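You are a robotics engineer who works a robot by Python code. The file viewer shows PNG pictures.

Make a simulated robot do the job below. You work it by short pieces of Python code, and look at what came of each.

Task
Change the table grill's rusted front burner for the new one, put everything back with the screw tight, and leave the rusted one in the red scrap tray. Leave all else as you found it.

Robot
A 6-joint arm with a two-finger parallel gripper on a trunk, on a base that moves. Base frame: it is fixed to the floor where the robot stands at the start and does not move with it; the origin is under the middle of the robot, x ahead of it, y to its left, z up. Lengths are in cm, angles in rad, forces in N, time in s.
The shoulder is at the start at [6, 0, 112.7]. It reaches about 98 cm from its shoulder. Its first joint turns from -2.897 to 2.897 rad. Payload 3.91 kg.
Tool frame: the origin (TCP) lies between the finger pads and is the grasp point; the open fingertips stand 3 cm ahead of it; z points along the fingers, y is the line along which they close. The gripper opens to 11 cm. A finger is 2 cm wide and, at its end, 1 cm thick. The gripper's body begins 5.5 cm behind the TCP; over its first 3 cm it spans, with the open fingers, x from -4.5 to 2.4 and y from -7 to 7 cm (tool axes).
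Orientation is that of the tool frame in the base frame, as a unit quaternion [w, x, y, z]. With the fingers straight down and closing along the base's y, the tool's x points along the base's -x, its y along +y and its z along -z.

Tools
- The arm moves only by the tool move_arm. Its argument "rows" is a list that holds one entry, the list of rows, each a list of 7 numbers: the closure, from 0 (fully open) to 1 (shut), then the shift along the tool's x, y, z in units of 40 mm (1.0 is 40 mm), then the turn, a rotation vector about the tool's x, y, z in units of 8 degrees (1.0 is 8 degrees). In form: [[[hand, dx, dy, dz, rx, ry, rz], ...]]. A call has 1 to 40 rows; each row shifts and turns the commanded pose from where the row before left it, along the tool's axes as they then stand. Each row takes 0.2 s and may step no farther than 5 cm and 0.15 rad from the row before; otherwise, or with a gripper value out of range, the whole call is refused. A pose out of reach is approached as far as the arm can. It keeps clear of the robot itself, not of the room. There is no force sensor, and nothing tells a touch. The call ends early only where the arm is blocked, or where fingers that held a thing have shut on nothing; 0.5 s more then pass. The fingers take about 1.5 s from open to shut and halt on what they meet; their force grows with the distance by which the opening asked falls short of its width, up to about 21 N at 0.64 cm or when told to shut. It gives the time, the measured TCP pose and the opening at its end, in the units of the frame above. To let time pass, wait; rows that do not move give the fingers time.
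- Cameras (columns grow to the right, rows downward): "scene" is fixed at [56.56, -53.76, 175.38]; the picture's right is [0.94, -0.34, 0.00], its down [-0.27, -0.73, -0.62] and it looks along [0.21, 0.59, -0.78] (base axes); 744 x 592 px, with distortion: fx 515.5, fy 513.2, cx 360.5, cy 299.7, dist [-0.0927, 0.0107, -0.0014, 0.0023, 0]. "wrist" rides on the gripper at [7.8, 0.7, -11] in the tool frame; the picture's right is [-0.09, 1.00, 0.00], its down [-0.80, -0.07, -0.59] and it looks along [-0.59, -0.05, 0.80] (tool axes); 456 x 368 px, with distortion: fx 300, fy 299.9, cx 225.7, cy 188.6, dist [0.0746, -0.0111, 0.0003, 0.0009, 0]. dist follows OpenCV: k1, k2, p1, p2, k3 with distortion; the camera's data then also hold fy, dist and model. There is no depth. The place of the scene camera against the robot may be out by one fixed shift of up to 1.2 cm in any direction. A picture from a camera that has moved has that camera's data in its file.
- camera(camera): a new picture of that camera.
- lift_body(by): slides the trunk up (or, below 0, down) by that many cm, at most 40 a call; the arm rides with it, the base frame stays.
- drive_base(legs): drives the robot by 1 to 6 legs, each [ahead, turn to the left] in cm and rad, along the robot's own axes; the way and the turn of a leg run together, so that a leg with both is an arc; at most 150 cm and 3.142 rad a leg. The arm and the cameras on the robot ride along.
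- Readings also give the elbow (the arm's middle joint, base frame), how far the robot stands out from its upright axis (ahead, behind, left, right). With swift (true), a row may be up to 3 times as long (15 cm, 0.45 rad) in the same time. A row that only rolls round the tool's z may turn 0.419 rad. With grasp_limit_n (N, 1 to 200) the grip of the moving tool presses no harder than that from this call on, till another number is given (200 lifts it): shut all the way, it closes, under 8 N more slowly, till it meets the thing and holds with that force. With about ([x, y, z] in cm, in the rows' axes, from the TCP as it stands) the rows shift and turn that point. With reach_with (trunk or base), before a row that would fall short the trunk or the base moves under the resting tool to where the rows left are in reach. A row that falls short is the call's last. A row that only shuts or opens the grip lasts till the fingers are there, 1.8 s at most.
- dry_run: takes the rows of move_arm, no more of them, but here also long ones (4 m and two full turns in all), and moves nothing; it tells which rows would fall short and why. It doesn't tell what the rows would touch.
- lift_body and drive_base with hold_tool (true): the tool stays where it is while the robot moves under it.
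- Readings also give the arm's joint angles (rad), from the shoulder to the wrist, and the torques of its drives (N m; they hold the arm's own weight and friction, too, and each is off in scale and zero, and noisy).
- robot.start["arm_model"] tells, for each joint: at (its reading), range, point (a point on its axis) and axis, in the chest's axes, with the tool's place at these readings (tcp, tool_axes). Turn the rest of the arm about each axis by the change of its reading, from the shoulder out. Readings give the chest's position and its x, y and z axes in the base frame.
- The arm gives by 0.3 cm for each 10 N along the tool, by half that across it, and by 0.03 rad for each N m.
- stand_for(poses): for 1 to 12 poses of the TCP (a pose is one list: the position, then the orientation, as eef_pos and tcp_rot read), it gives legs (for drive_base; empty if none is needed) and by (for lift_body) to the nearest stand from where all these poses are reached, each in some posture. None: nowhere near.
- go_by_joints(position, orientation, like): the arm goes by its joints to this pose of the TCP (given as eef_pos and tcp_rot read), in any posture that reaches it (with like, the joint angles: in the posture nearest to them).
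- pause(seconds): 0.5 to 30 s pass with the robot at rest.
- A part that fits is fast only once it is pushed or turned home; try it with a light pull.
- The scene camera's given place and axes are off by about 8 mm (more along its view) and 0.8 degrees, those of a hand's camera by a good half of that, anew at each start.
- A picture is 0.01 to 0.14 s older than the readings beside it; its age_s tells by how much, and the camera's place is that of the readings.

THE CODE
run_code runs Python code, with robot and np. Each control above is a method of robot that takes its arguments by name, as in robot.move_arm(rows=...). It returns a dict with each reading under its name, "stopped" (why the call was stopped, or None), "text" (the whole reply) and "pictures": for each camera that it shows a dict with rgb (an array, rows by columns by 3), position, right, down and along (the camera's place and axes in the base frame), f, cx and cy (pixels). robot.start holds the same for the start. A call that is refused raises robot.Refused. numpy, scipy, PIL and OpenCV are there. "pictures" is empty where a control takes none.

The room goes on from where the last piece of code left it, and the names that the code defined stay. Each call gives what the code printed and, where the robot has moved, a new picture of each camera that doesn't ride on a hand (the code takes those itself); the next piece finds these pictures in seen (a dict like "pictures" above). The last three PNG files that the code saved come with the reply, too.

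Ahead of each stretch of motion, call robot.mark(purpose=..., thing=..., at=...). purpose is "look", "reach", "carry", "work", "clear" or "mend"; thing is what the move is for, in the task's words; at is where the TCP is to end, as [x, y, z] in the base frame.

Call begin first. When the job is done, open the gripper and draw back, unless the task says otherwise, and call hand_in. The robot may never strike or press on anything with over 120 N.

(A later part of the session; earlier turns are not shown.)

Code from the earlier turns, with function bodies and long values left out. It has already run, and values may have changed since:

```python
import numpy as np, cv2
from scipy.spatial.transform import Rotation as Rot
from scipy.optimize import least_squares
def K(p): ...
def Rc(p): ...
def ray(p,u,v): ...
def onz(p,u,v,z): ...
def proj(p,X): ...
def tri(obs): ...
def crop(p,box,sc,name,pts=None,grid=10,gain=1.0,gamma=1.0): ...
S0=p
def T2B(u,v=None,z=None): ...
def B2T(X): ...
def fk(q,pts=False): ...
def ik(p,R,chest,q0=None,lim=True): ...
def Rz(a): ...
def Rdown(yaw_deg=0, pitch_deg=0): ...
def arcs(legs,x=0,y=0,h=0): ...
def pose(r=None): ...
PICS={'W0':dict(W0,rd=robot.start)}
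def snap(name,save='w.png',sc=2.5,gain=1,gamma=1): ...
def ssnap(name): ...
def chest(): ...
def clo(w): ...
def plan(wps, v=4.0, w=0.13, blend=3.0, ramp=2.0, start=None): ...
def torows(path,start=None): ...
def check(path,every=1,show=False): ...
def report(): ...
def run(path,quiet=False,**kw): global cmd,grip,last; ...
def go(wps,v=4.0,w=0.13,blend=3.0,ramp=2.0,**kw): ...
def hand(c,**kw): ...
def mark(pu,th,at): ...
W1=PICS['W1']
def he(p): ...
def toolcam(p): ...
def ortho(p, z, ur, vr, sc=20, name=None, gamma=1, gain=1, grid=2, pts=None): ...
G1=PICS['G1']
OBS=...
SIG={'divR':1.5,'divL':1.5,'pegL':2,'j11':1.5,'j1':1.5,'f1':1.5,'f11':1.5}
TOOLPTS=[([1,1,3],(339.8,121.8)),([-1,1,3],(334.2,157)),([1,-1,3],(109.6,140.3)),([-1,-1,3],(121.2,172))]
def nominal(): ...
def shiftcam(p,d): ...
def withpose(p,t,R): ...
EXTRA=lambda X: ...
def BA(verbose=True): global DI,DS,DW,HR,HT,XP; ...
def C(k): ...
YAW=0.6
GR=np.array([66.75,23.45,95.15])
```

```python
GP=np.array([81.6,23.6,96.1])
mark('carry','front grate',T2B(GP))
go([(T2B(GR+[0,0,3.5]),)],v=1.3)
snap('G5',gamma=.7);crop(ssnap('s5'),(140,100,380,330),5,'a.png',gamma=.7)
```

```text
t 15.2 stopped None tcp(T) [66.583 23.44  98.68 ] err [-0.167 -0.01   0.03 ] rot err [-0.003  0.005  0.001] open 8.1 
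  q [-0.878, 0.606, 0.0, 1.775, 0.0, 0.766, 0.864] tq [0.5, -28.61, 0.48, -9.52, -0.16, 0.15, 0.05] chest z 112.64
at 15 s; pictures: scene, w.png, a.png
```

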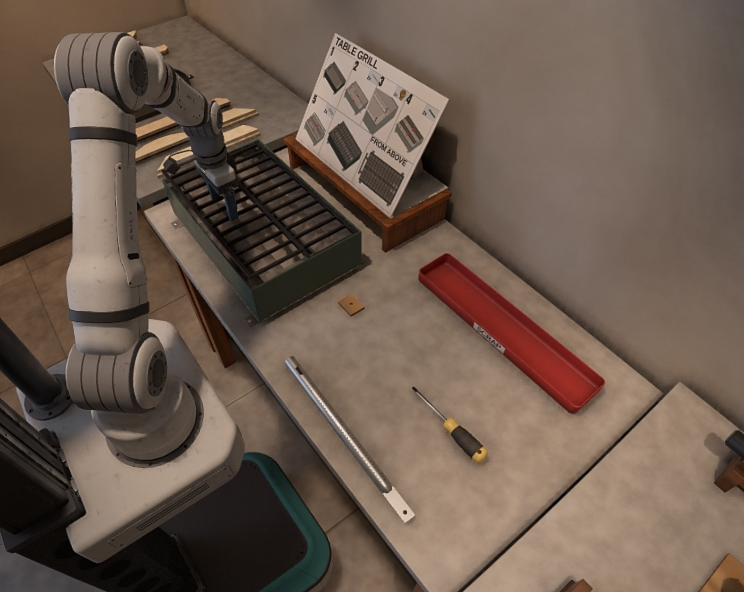

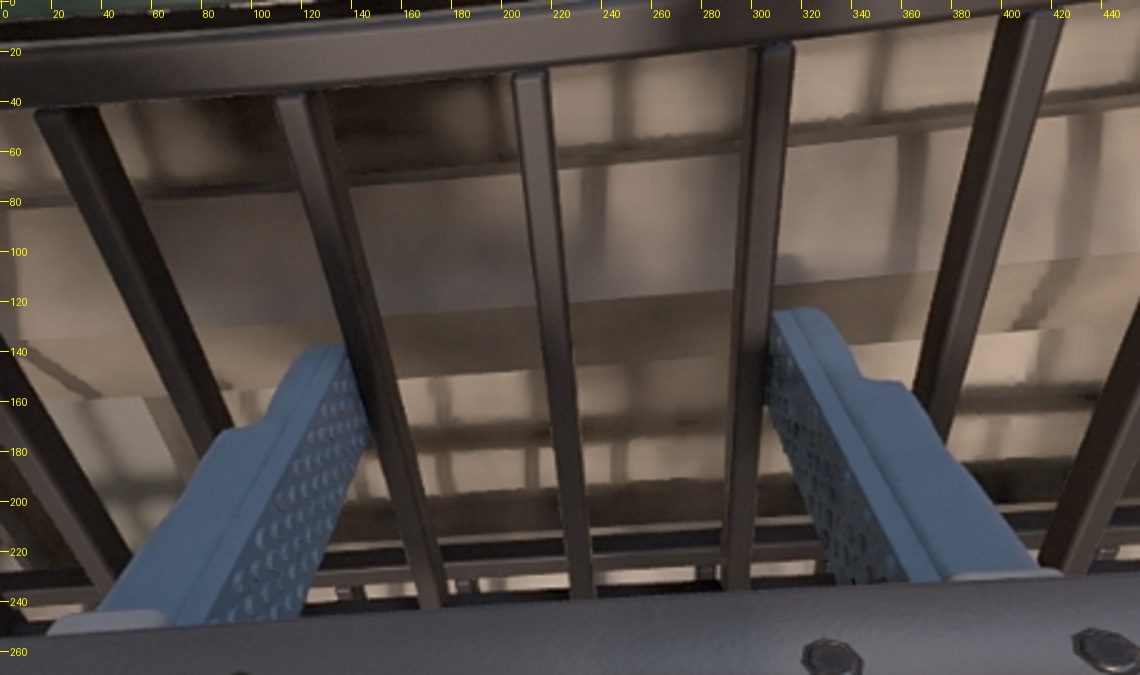

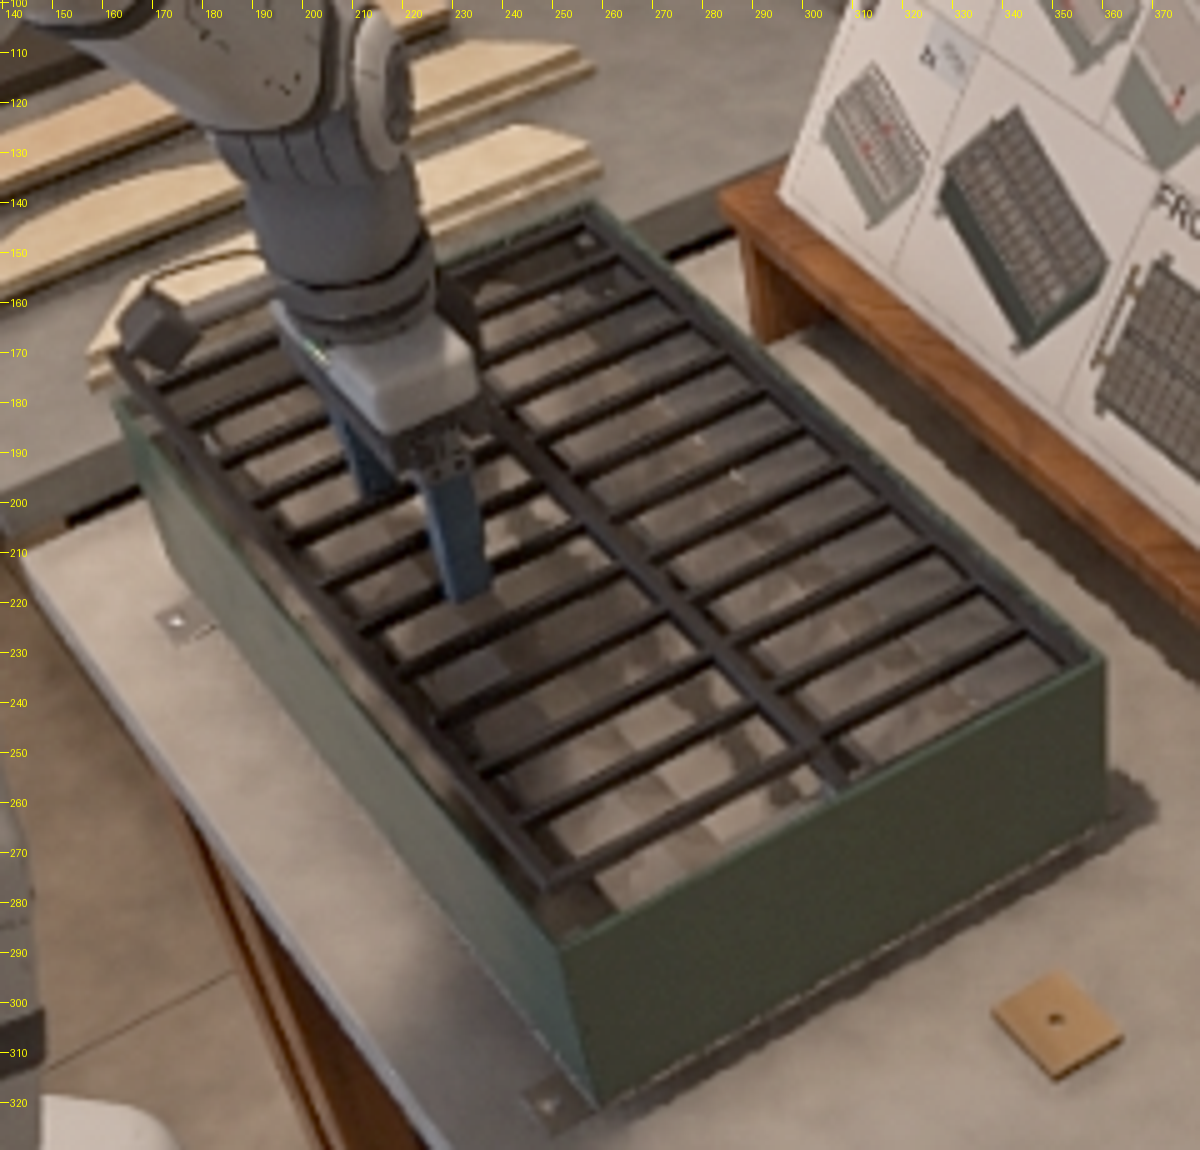

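```python
GP=np.array([81.2,23.6,96.0])
mark('carry','front grate',T2B(GP))
go([(T2B(GP+[0,0,2.9]),None,None,2.6),(T2B(GP),None,None,0.9)],blend=2)
snap('G6',gamma=.7)
```

```text
t 17.6 stopped None tcp(T) [81.348 23.565 96.31 ] err [ 0.148 -0.035  0.31 ] rot err [-0.003 -0.008 -0.007] open 8.11 
  q [-0.705, 0.853, 0.0, 1.365, -0.009, 0.918, 0.703] tq [-0.08, -30.01, 0.36, -8.36, 0.27, 0.49, -0.04] chest z 112.65
at 18 s; pictures: scene, w.png
```

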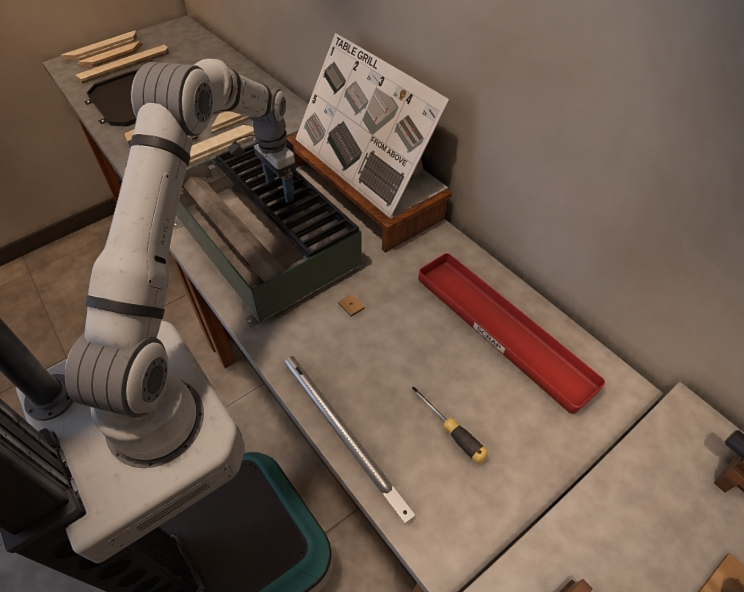

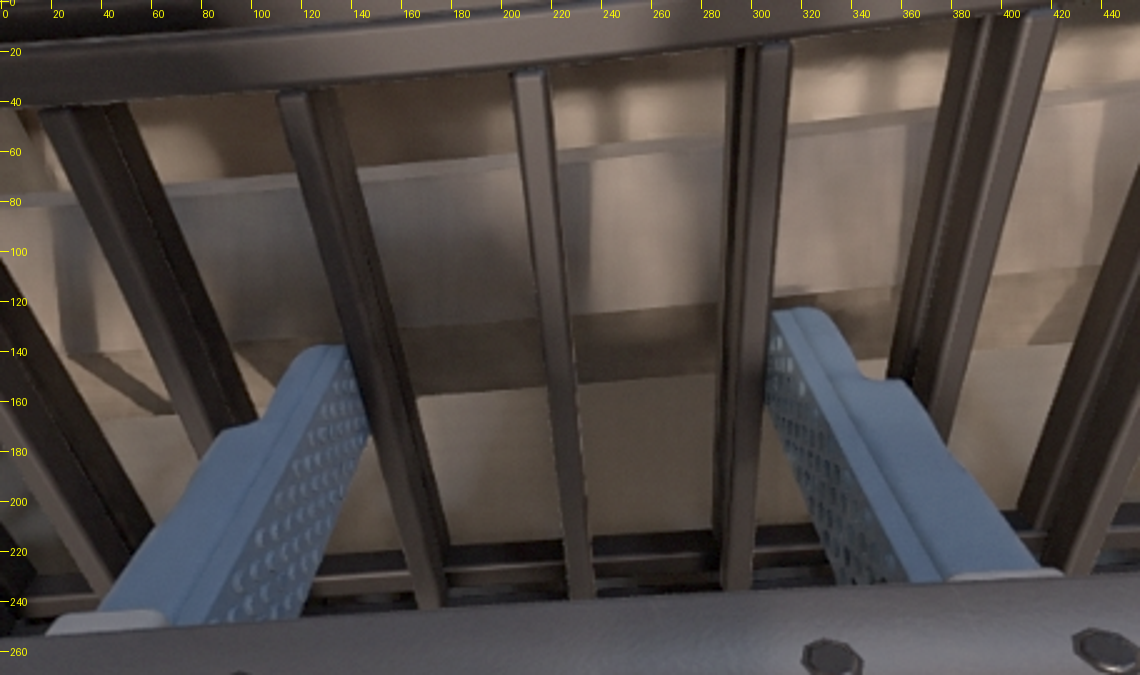

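```python
GP_meas=pose()
mark('clear','front grate',T2B(GP+[0,0,5]))
hand(clo(9.5),quiet=True)
snap('G7',save=None)
mark('reach','front heat tent',T2B(66.8,23.4,101))
path=plan([(T2B(GP+[0,0,5]),None,None,2),(T2B(66.8,23.4,101),Rdown(YAW-90),clo(9))],blend=2.5);check(path)
run(path)
snap('T1',gamma=.7);crop(ssnap('s6'),(140,100,380,330),5,'a.png',gamma=.7)
```

```text
rows 17 maxerr 0.0 
 min [-0.878  0.568  0.     1.358 -0.     0.808  0.694] 
 max [-0.708  0.85   0.     1.765 -0.     0.984  2.435] 
 step [0.016 0.025 0.    0.038 0.    0.027 0.142]
t 22.4 stopped None tcp(T) [ 66.918  23.441 101.17 ] err [0.118 0.041 0.17 ] rot err [ 0.004 -0.002 -0.001] open 9.19 
  q [-0.874, 0.569, 0.0, 1.763, 0.0, 0.806, 2.431] tq [0.04, -21.42, 0.45, -6.56, -0.06, 0.18, -0.02] chest z 112.64
at 22 s; pictures: scene, w.png, a.png
```

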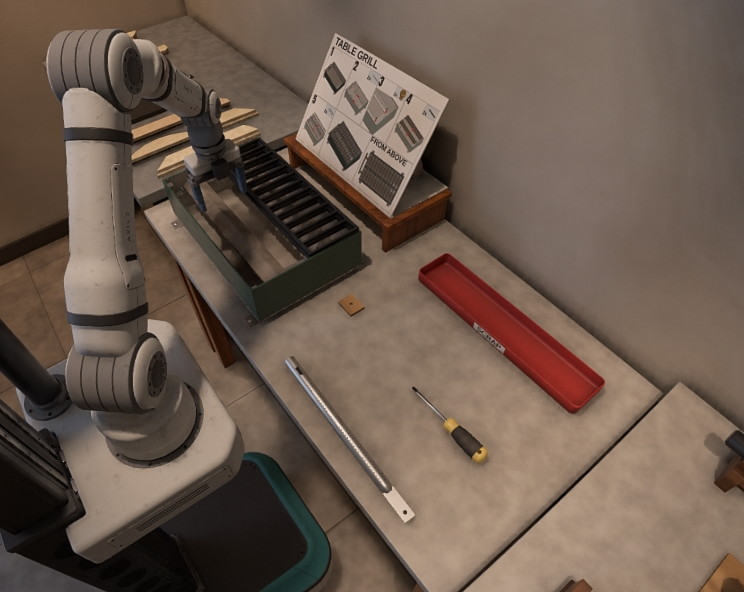

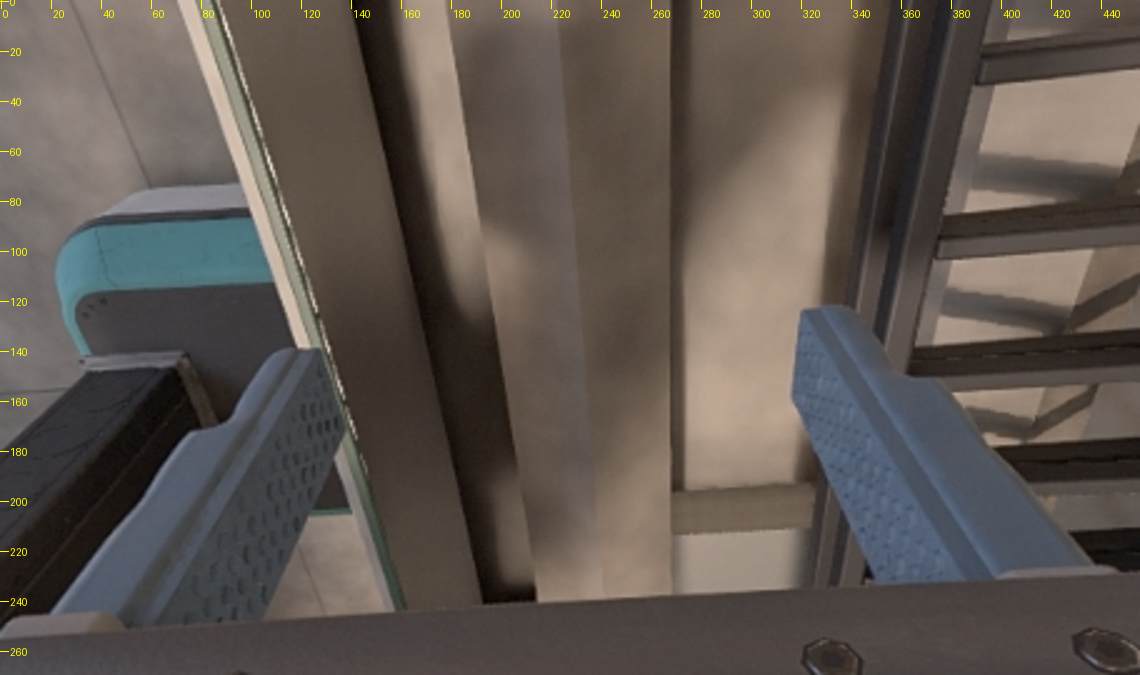

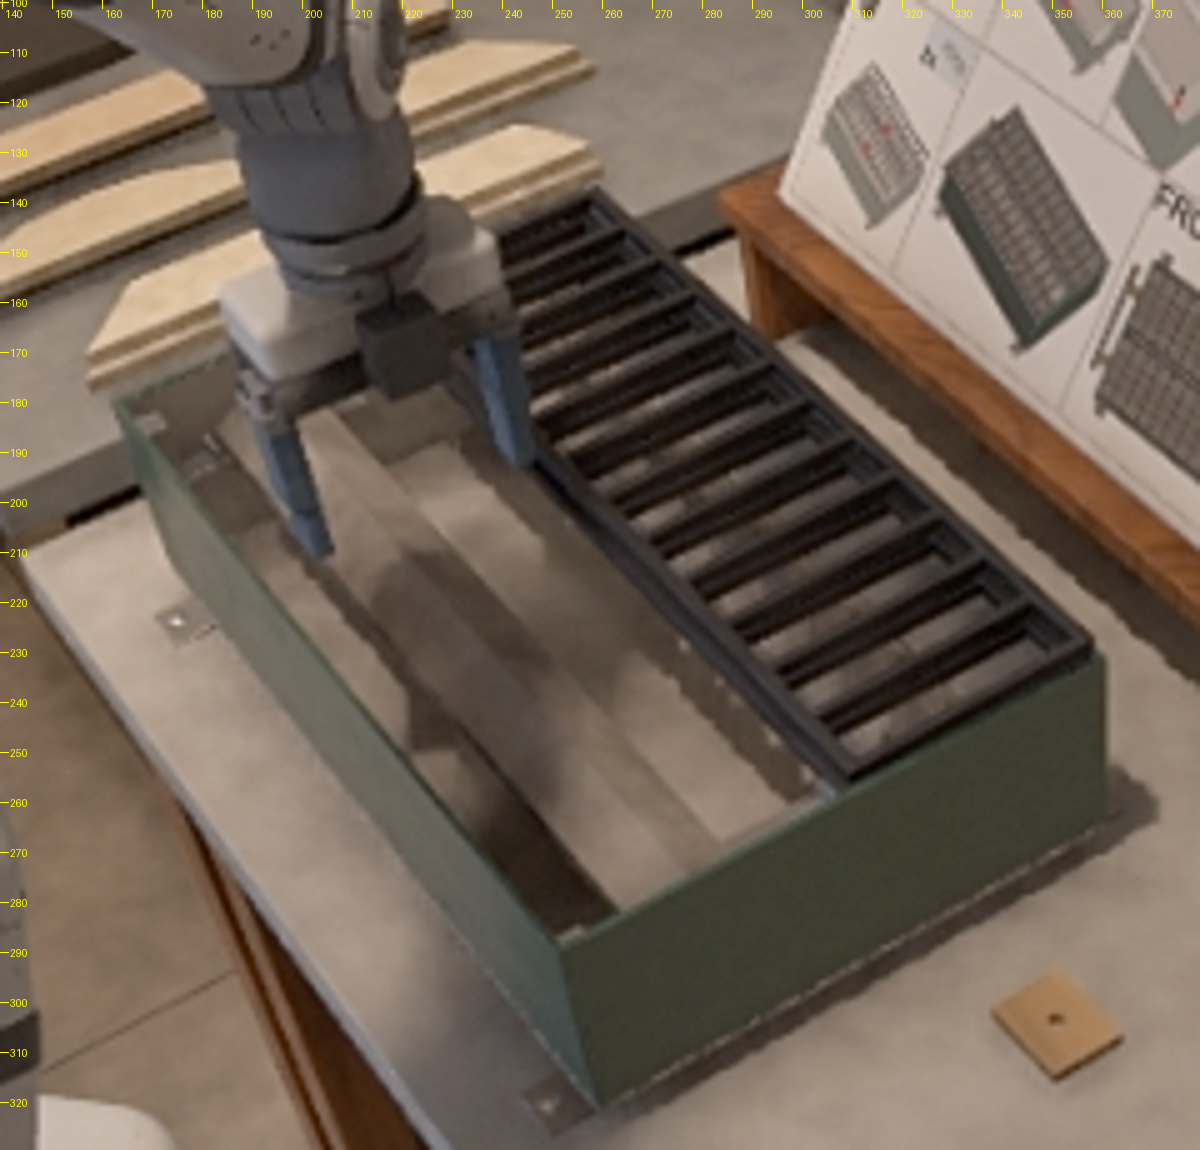

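```python
SL=np.tan(np.radians(YAW))
def line_uz(obs):
    A=[];b=[]
    for k,x,y in obs:
        o,d=ray(C(k),x,y);o=B2T(o);d=B2T(d)
        o2=np.array([o[0]+SL*(o[1]-23.4),o[2]]);d2=np.array([d[0]+SL*d[1],d[2]]);n=np.array([-d2[1],d2[0]])/np.linalg.norm(d2)
        A.append(n);b.append(n@o2)
    x=np.linalg.lstsq(np.array(A),np.array(b),rcond=None)[0];return x,np.array(A)@x-b
def edges(k,x=None,y=None,rng=(0,240),hw=3,th=1.5):
    g=PICS[k]['rgb'].astype(float).mean(2)
    pr=g[:,x-hw:x+hw+1].mean(1) if x is not None else g[y-hw:y+hw+1].mean(0)
    d=np.gradient(pr);a=np.abs(d);o=[]
    for i in range(max(rng[0],1),rng[1]):
        if a[i]>th and a[i]>=a[i-1] and a[i]>a[i+1]: o.append((round(float(i+.5*(a[i-1]-a[i+1])/(a[i-1]-2*a[i]+a[i+1])),1),int(d[i])))
    return o
print(edges('G1',x=270,rng=(40,130)));print(edges('G2',x=260,rng=(40,140)));print(edges('G3',x=260,rng=(60,180)));print(edges('T1',y=60,rng=(60,290),hw=1));print(edges('T1',y=160,rng=(120,290),hw=1))
crop(PICS['G3'],(200,50,330,190),7,'a.png',gamma=.7)
```

```text
[(46.4, -1), (52.6, -24), (59.2, 17), (62.1, -1), (94.5, -11), (108.8, 1), (114.2, 10)]
[(49.0, -17), (51.7, -5), (56.7, 23), (100.4, -1), (108.8, -13), (114.0, -2), (135.2, 5)]
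[(65.9, -19), (70.0, -4), (72.8, -3), (75.4, 12), (82.5, 21), (121.3, -1), (128.8, -3), (132.8, -1), (145.0, -4), (170.4, 6)]
[(60.1, -1), (91.6, 44), (97.7, -35), (100.0, 10), (103.2, -37), (104.8, 48), (107.0, -51), (152.9, -20), (162.3, 1), (168.6, 16), (172.9, 10), (186.9, -40), (214.1, 1), (219.0, 1), (226.9, -6), (267.7, -11), (274.0, 3), (281.4, 1)]
[(121.9, 1), (124.0, -2), (126.7, -2), (129.5, 2), (131.3, -2), (133.9, 13), (136.2, -7), (137.8, -13), (174.9, -6), (202.4, 16), (209.2, 1), (234.8, -2), (259.8, 1), (264.9, 3), (267.5, -21), (273.7, 32), (278.9, 2), (281.8, 2)]
at 22 s; pictures: a.png
```

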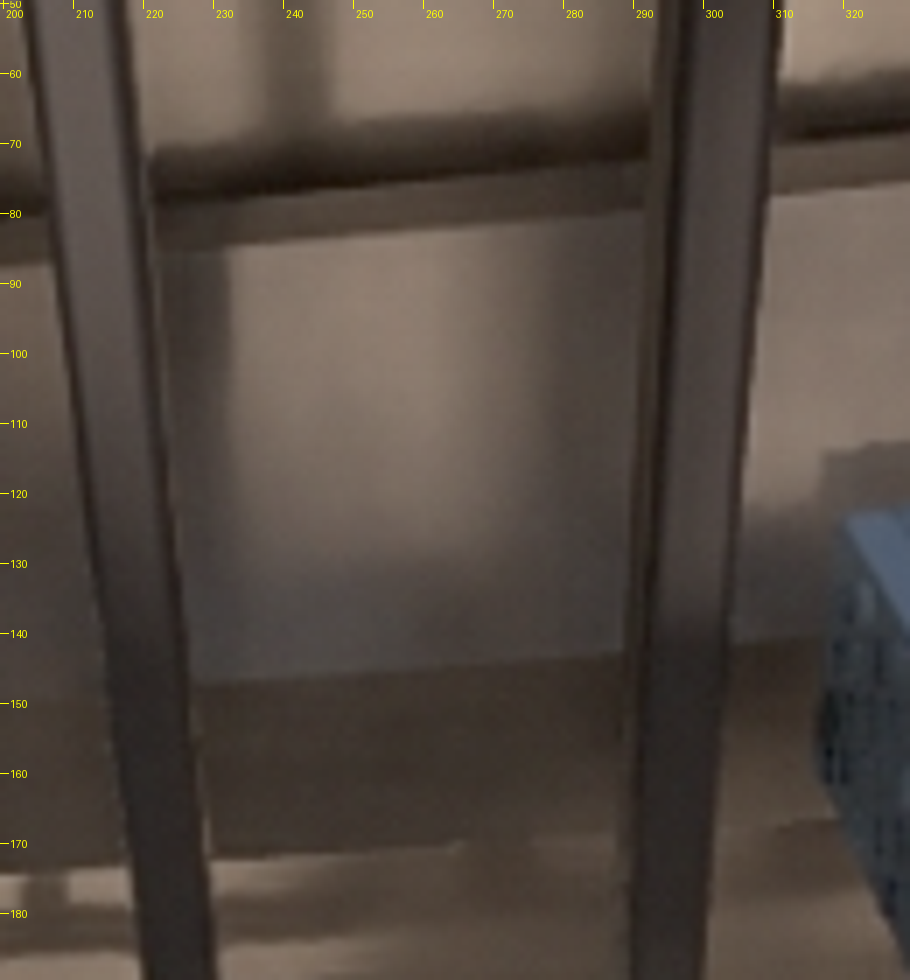

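```python
print('front',line_uz([('G1',270,59.2),('G2',260,56.7),('G3',260,82.5),('T1',186.9,60),('T1',202.4,160)]))
print('ridge',line_uz([('G1',270,94.5),('G2',260,108.8),('G3',260,145),('T1',226.9,60),('T1',234.8,160)]))
print('back',line_uz([('G1',270,114.2),('G2',260,135.2),('G3',260,170.4),('T1',267.7,60),('T1',267.5,160)]))
def onu(k,x,y,u):
    o,d=ray(C(k),x,y);o=B2T(o);d=B2T(d);t=(u-o[0]-SL*(o[1]-23.4))/(d[0]+SL*d[1]);return o+t*d
uf=line_uz([('G1',270,59.2),('G2',260,56.7),('G3',260,82.5),('T1',186.9,60),('T1',202.4,160)])[0][0]
print(onu('G3',260,82.5,uf),onu('G3',260,75.4,uf))
crop(G1,(0,40,110,200),7,'a.png',gamma=.7,gain=1.3);crop(G1,(380,0,456,160),7,'b.png',gamma=.7,gain=1.3)
ortho(C('G1'),89.5,(58,76),(-2,50),24,'c.png',gamma=.7,grid=2)
```

```text
front (array([64.279, 88.781]), array([-0.017,  0.072, -0.046, -0.012,  0.003]))
ridge (array([67.209, 90.595]), array([ 0.039,  0.074, -0.087, -0.015, -0.014]))
back (array([70.105, 88.851]), array([ 0.081,  0.062, -0.1  , -0.032, -0.014]))
[64.255 25.65  88.934] [64.254 25.757 87.644]
at 22 s; pictures: a.png, b.png, c.png
```

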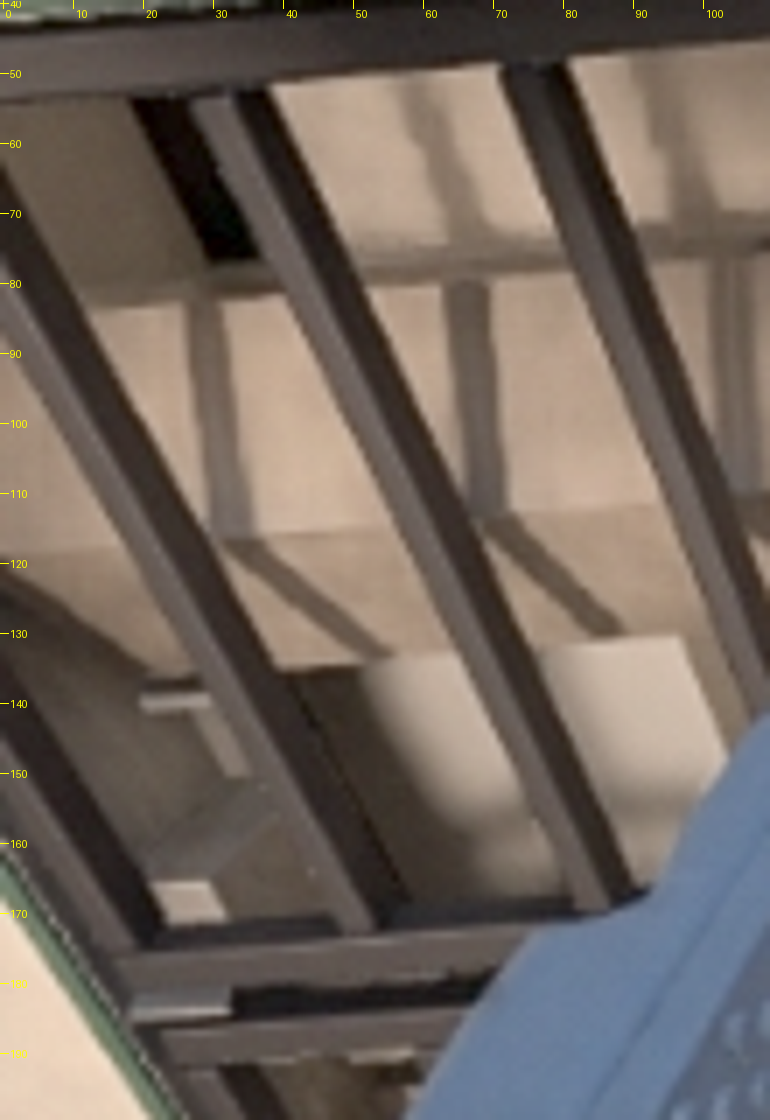

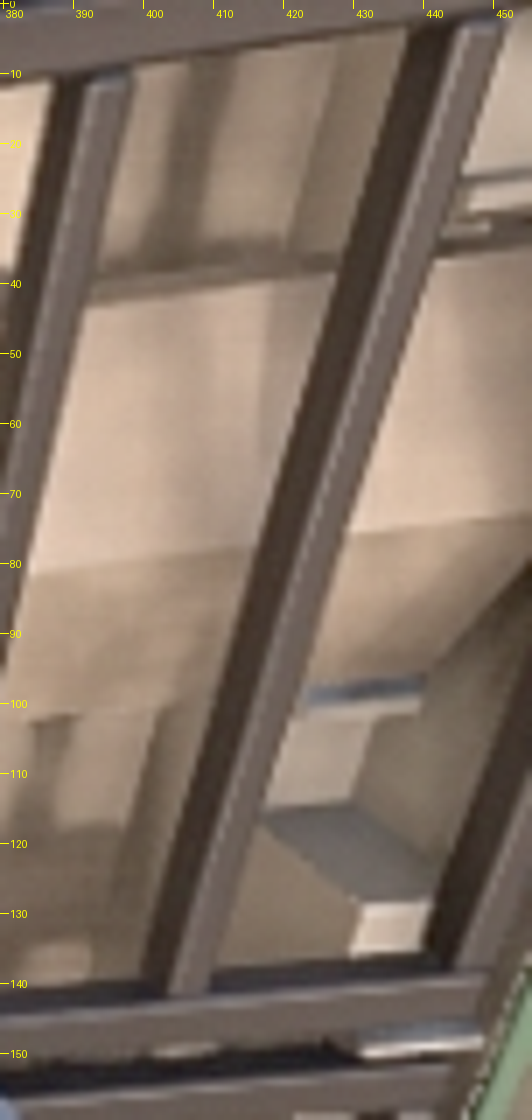

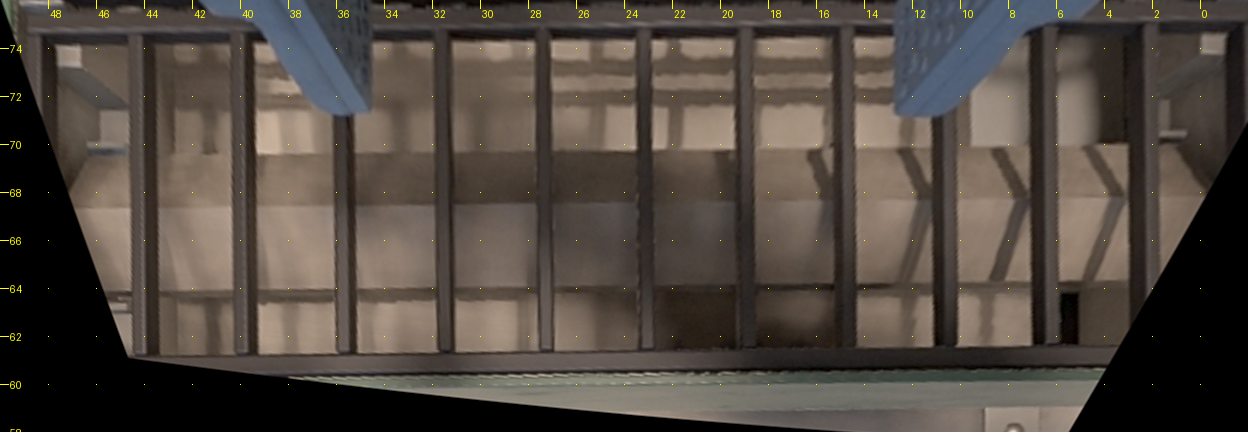

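```python
TG=np.array([67.15,23.5,90.8])
mark('reach','front heat tent',T2B(TG))
go([(T2B(TG+[0,0,6]),None,clo(7.5),2.5),(T2B(TG),None,None,1.8)])
snap('T2',save='a.png',gamma=.7)
hand(1.0,grasp_limit_n=15)
TG_meas=pose()
snap('T3',gamma=.7)
```

```text
t 24.5 stopped None tcp(T) [67.202 23.646 90.83 ] err [0.052 0.146 0.03 ] rot err [ 0.002 -0.003 -0.001] open 7.51 
  q [-0.871, 0.75, 0.0, 1.773, 0.0, 0.614, 2.428] tq [0.02, -22.98, 0.37, -5.0, -0.06, 0.0, 0.01] chest z 112.75
t 25.6 stopped None tcp(T) [67.266 23.584 90.74 ] err [ 0.116  0.084 -0.06 ] rot err [ 0.001 -0.002 -0.001] open 5.56 
  q [-0.871, 0.752, 0.0, 1.773, 0.0, 0.614, 2.428] tq [0.12, -24.21, 0.27, -5.76, -0.05, 0.11, -0.11] chest z 112.75
at 26 s; pictures: scene, a.png, w.png
```

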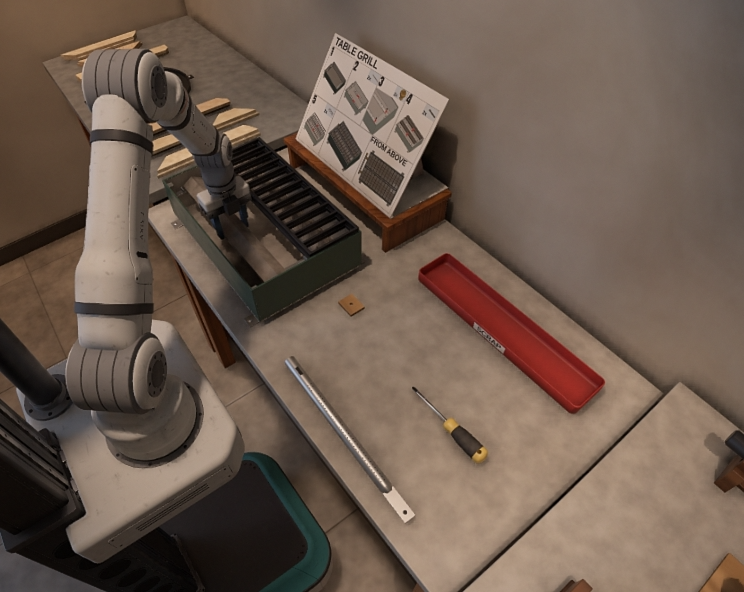

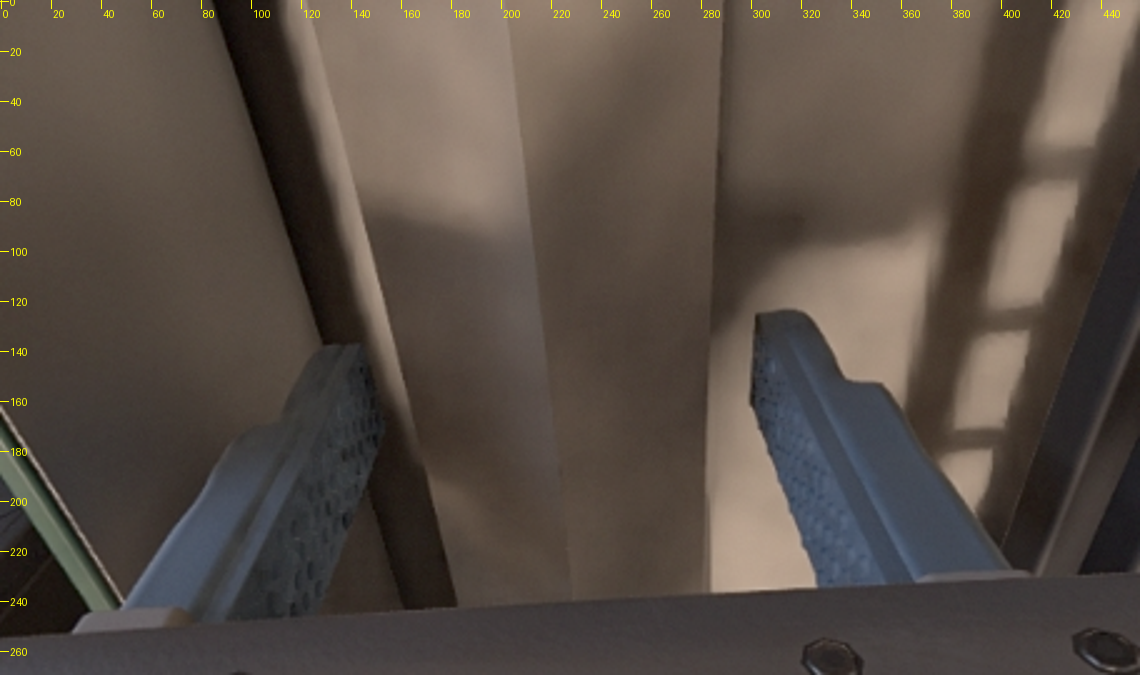

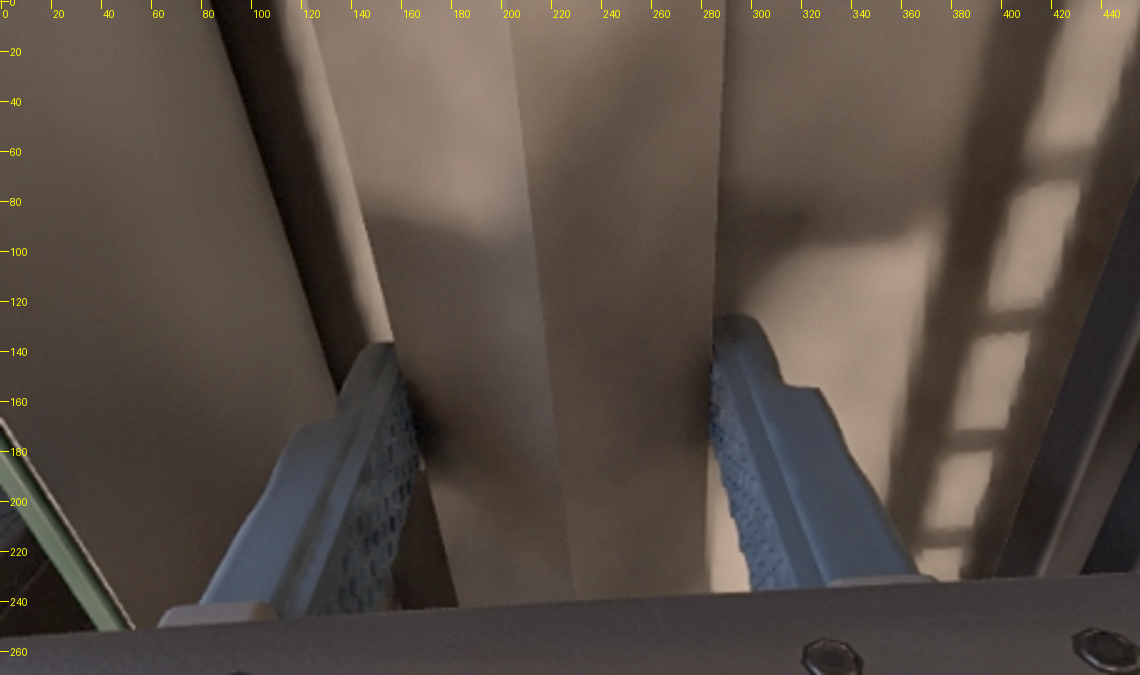

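```python
TP=np.array([82.0,23.6,97.3])
mark('carry','front heat tent',T2B(TP))
go([(T2B(TG+[0,0,9]),)],v=1.5)
snap('T4',gamma=.7);crop(ssnap('s7'),(140,100,380,330),5,'a.png',gamma=.7)
```

```text
t 27.5 stopped None tcp(T) [67.144 23.391 99.91 ] err [-0.006 -0.109  0.11 ] rot err [ 0.002 -0.003 -0.001] open 5.56 
  q [-0.871, 0.592, 0.0, 1.765, 0.0, 0.784, 2.426] tq [0.39, -23.37, 0.56, -7.19, 0.03, 0.11, -0.04] chest z 112.75
at 28 s; pictures: scene, w.png, a.png
```

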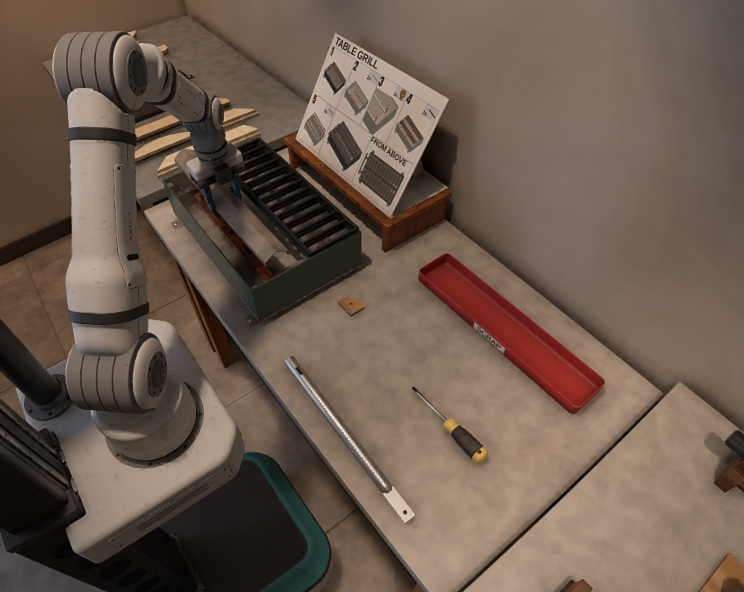

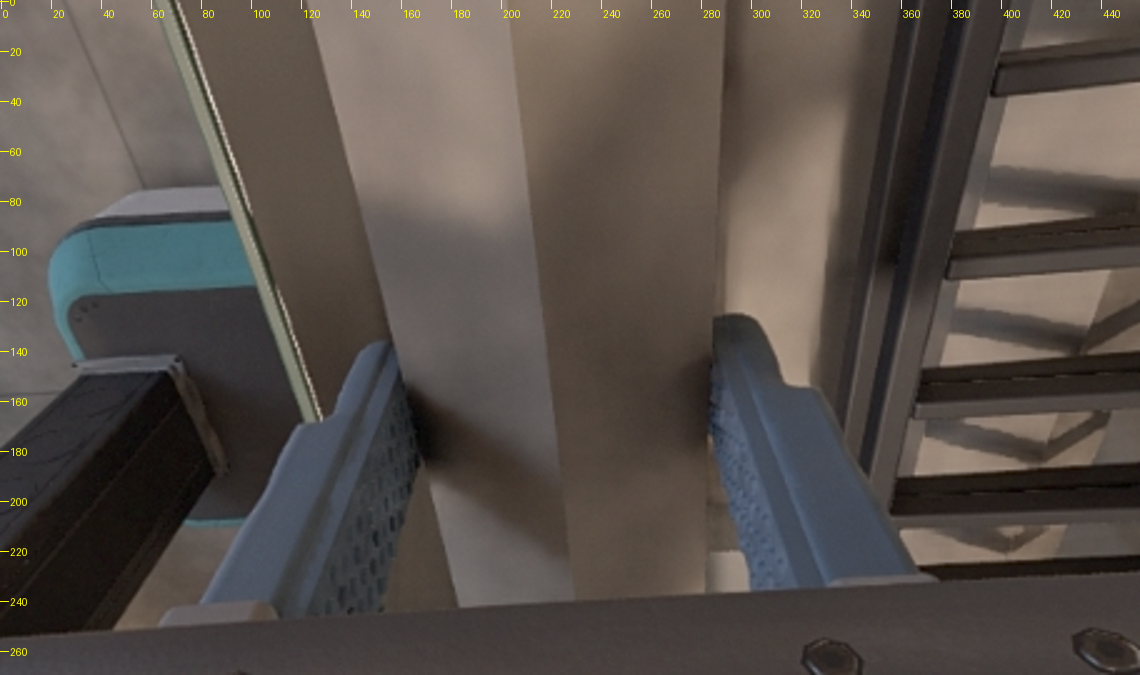

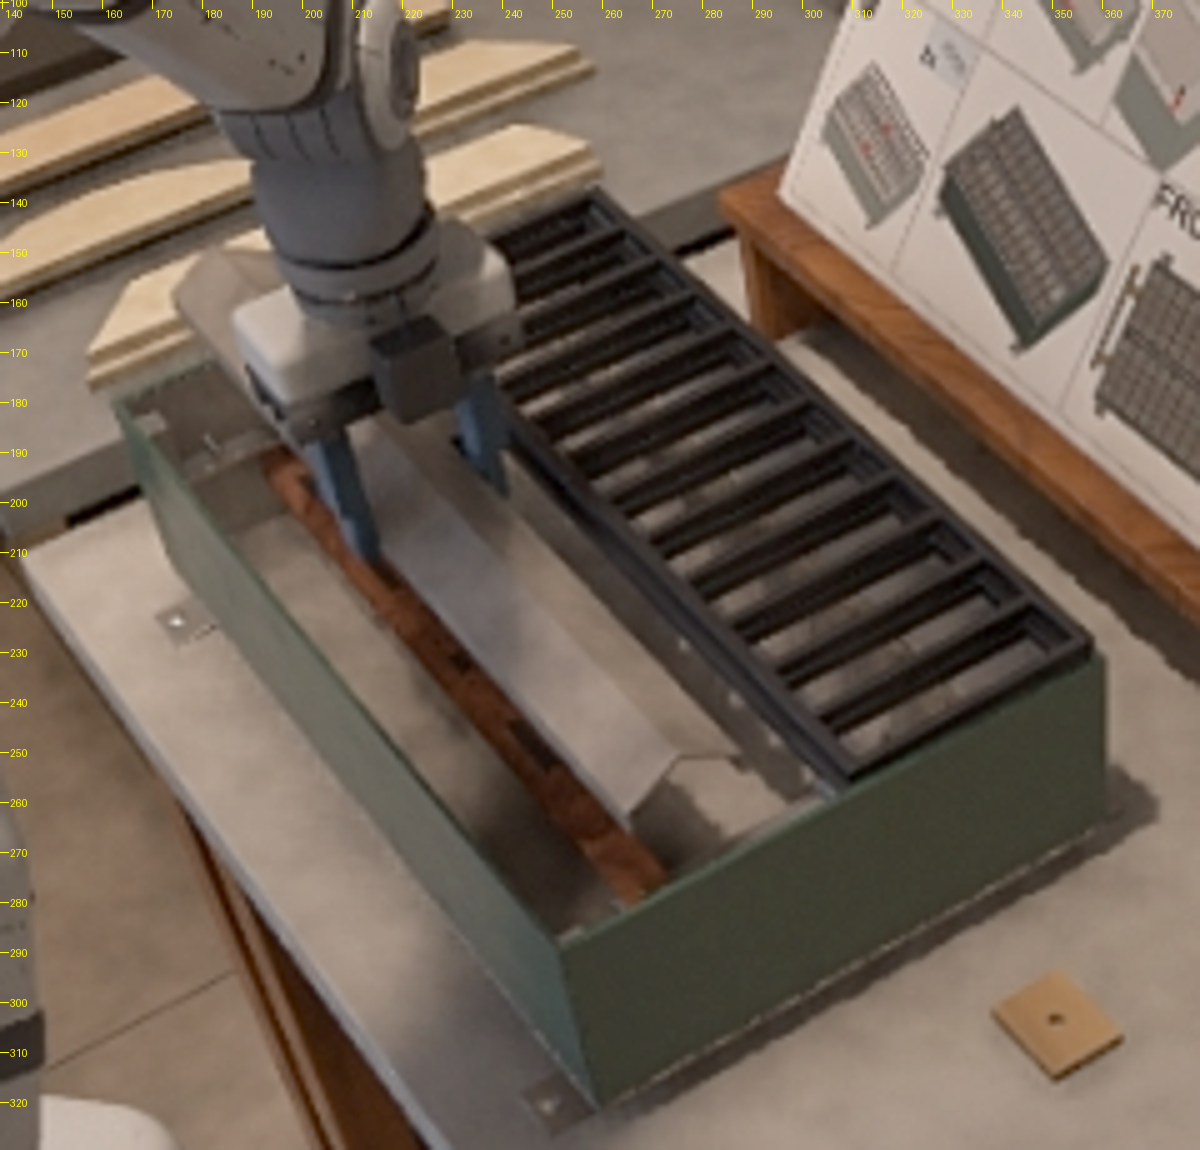

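```python
TP=np.array([82.0,25.4,97.3])
mark('carry','front heat tent',T2B(TP))
go([(T2B(TP+[0,0,2.6]),None,None,2.6),(T2B(TP),None,None,0.9)],blend=2)
TP_meas=pose()
snap('T5',gamma=.7);crop(ssnap('s8'),(140,100,380,330),5,'a.png',gamma=.7)
```

```text
t 30.0 stopped None tcp(T) [82.158 25.46  97.18 ] err [ 0.158  0.06  -0.12 ] rot err [ 0.001 -0.002 -0.001] open 5.56 
  q [-0.717, 0.888, 0.0, 1.265, 0.002, 0.986, 2.272] tq [0.34, -30.35, 0.62, -7.83, -0.11, 0.08, -0.06] chest z 112.75
at 30 s; pictures: scene, w.png, a.png
```

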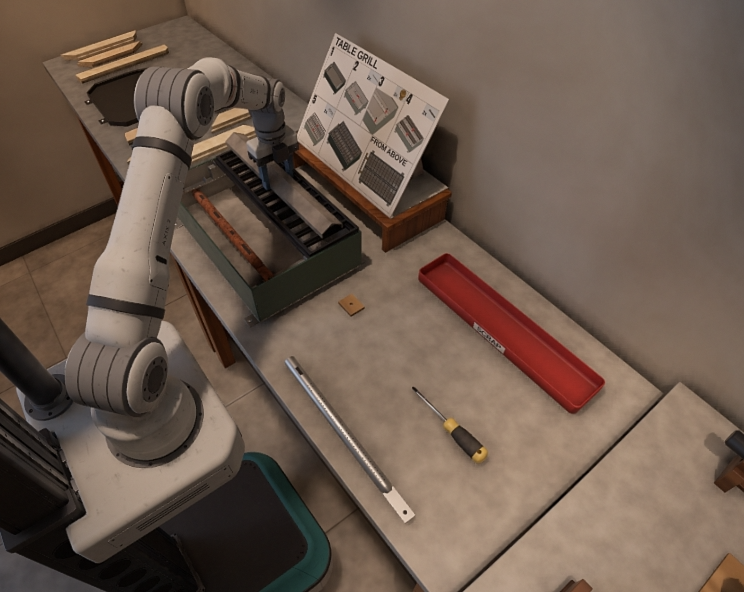

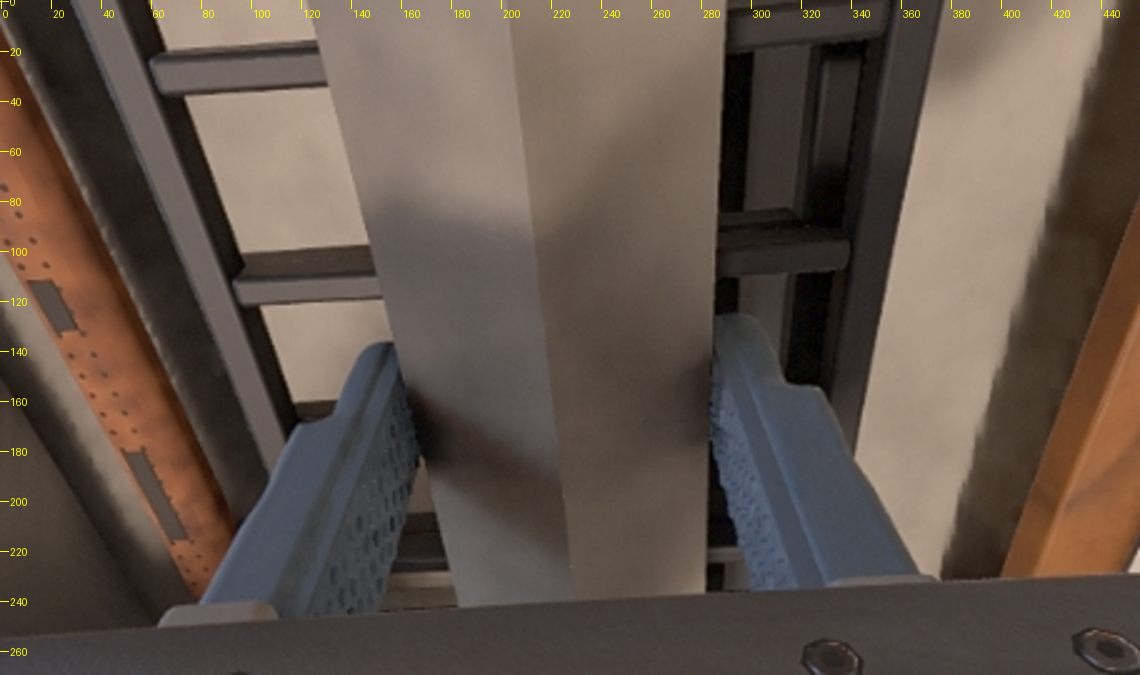

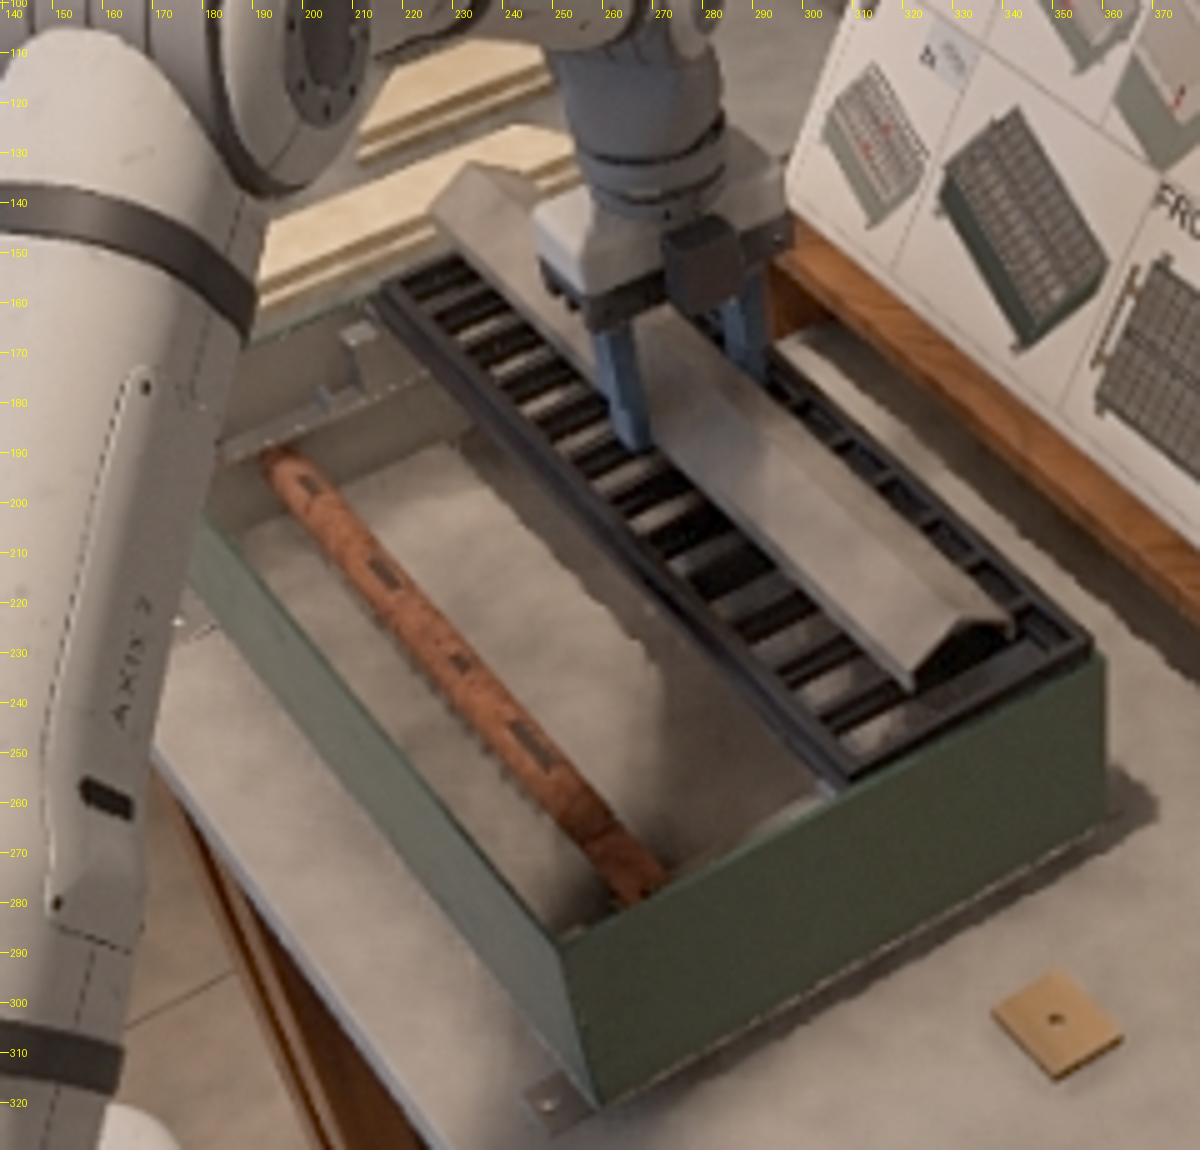

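```python
print(edges('T5',x=110,rng=(5,130),hw=1,th=4),edges('T5',x=168,rng=(195,235),hw=1,th=3))
for z in (93.5,94,94.5):
    print(z,[B2T(onz(C('T5'),x,y,z)).round(2) for x,y in [(110,35.3),(110,121.5),(168,227.5),(40,28),(365,48)]])
print(line_uz([('T5',40,28),('T5',88,135),('T4',373,20)]))
```

```text
[(16.5, -32), (22.3, 18), (33.2, -21), (35.7, 52), (99.9, -47), (112.2, 21), (121.6, 42)] [(204.4, -13), (222.8, 5), (225.0, -5), (228.4, 18), (234.2, -11)]
93.5 [array([77.62, 31.05, 93.5 ]), array([76.36, 27.15, 93.5 ]), array([77.91, 19.43, 93.5 ]), array([74.77, 31.46, 93.5 ]), array([88.79, 29.67, 93.5 ])]
94 [array([77.8 , 31.12, 94.  ]), array([76.58, 27.36, 94.  ]), array([78.07, 19.9 , 94.  ]), array([75.05, 31.52, 94.  ]), array([88.59, 29.79, 94.  ])]
94.5 [array([77.98, 31.19, 94.5 ]), array([76.8 , 27.57, 94.5 ]), array([78.24, 20.36, 94.5 ]), array([75.32, 31.58, 94.5 ]), array([88.39, 29.91, 94.5 ])]
(array([74.829, 93.308]), array([ 0.066, -0.066,  0.001]))
at 30 s; pictures: none, as the robot has not moved
```

```python
mark('clear','front heat tent',T2B(TP+[0,0,5]))
hand(clo(7.5),quiet=True)
snap('T6',save=None)
mark('look','screw of the front burner',T2B(69,15,102))
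go([(T2B(TP+[0,0,5.5]),None,None,2),(T2B(69,15,102),None,clo(7.5))],blend=2,v=3.5)
snap('B1',gamma=.7)
```

```text
t 33.2 stopped None tcp(T) [ 69.195  15.012 102.07 ] err [0.195 0.012 0.07 ] rot err [ 0.004 -0.002 -0.001] open 7.49 
  q [-0.73, 0.468, 0.0, 1.909, 0.002, 0.761, 2.286] tq [-0.23, -19.26, 0.16, -6.06, -0.1, 0.13, 0.04] chest z 112.75
at 33 s; pictures: scene, w.png
```

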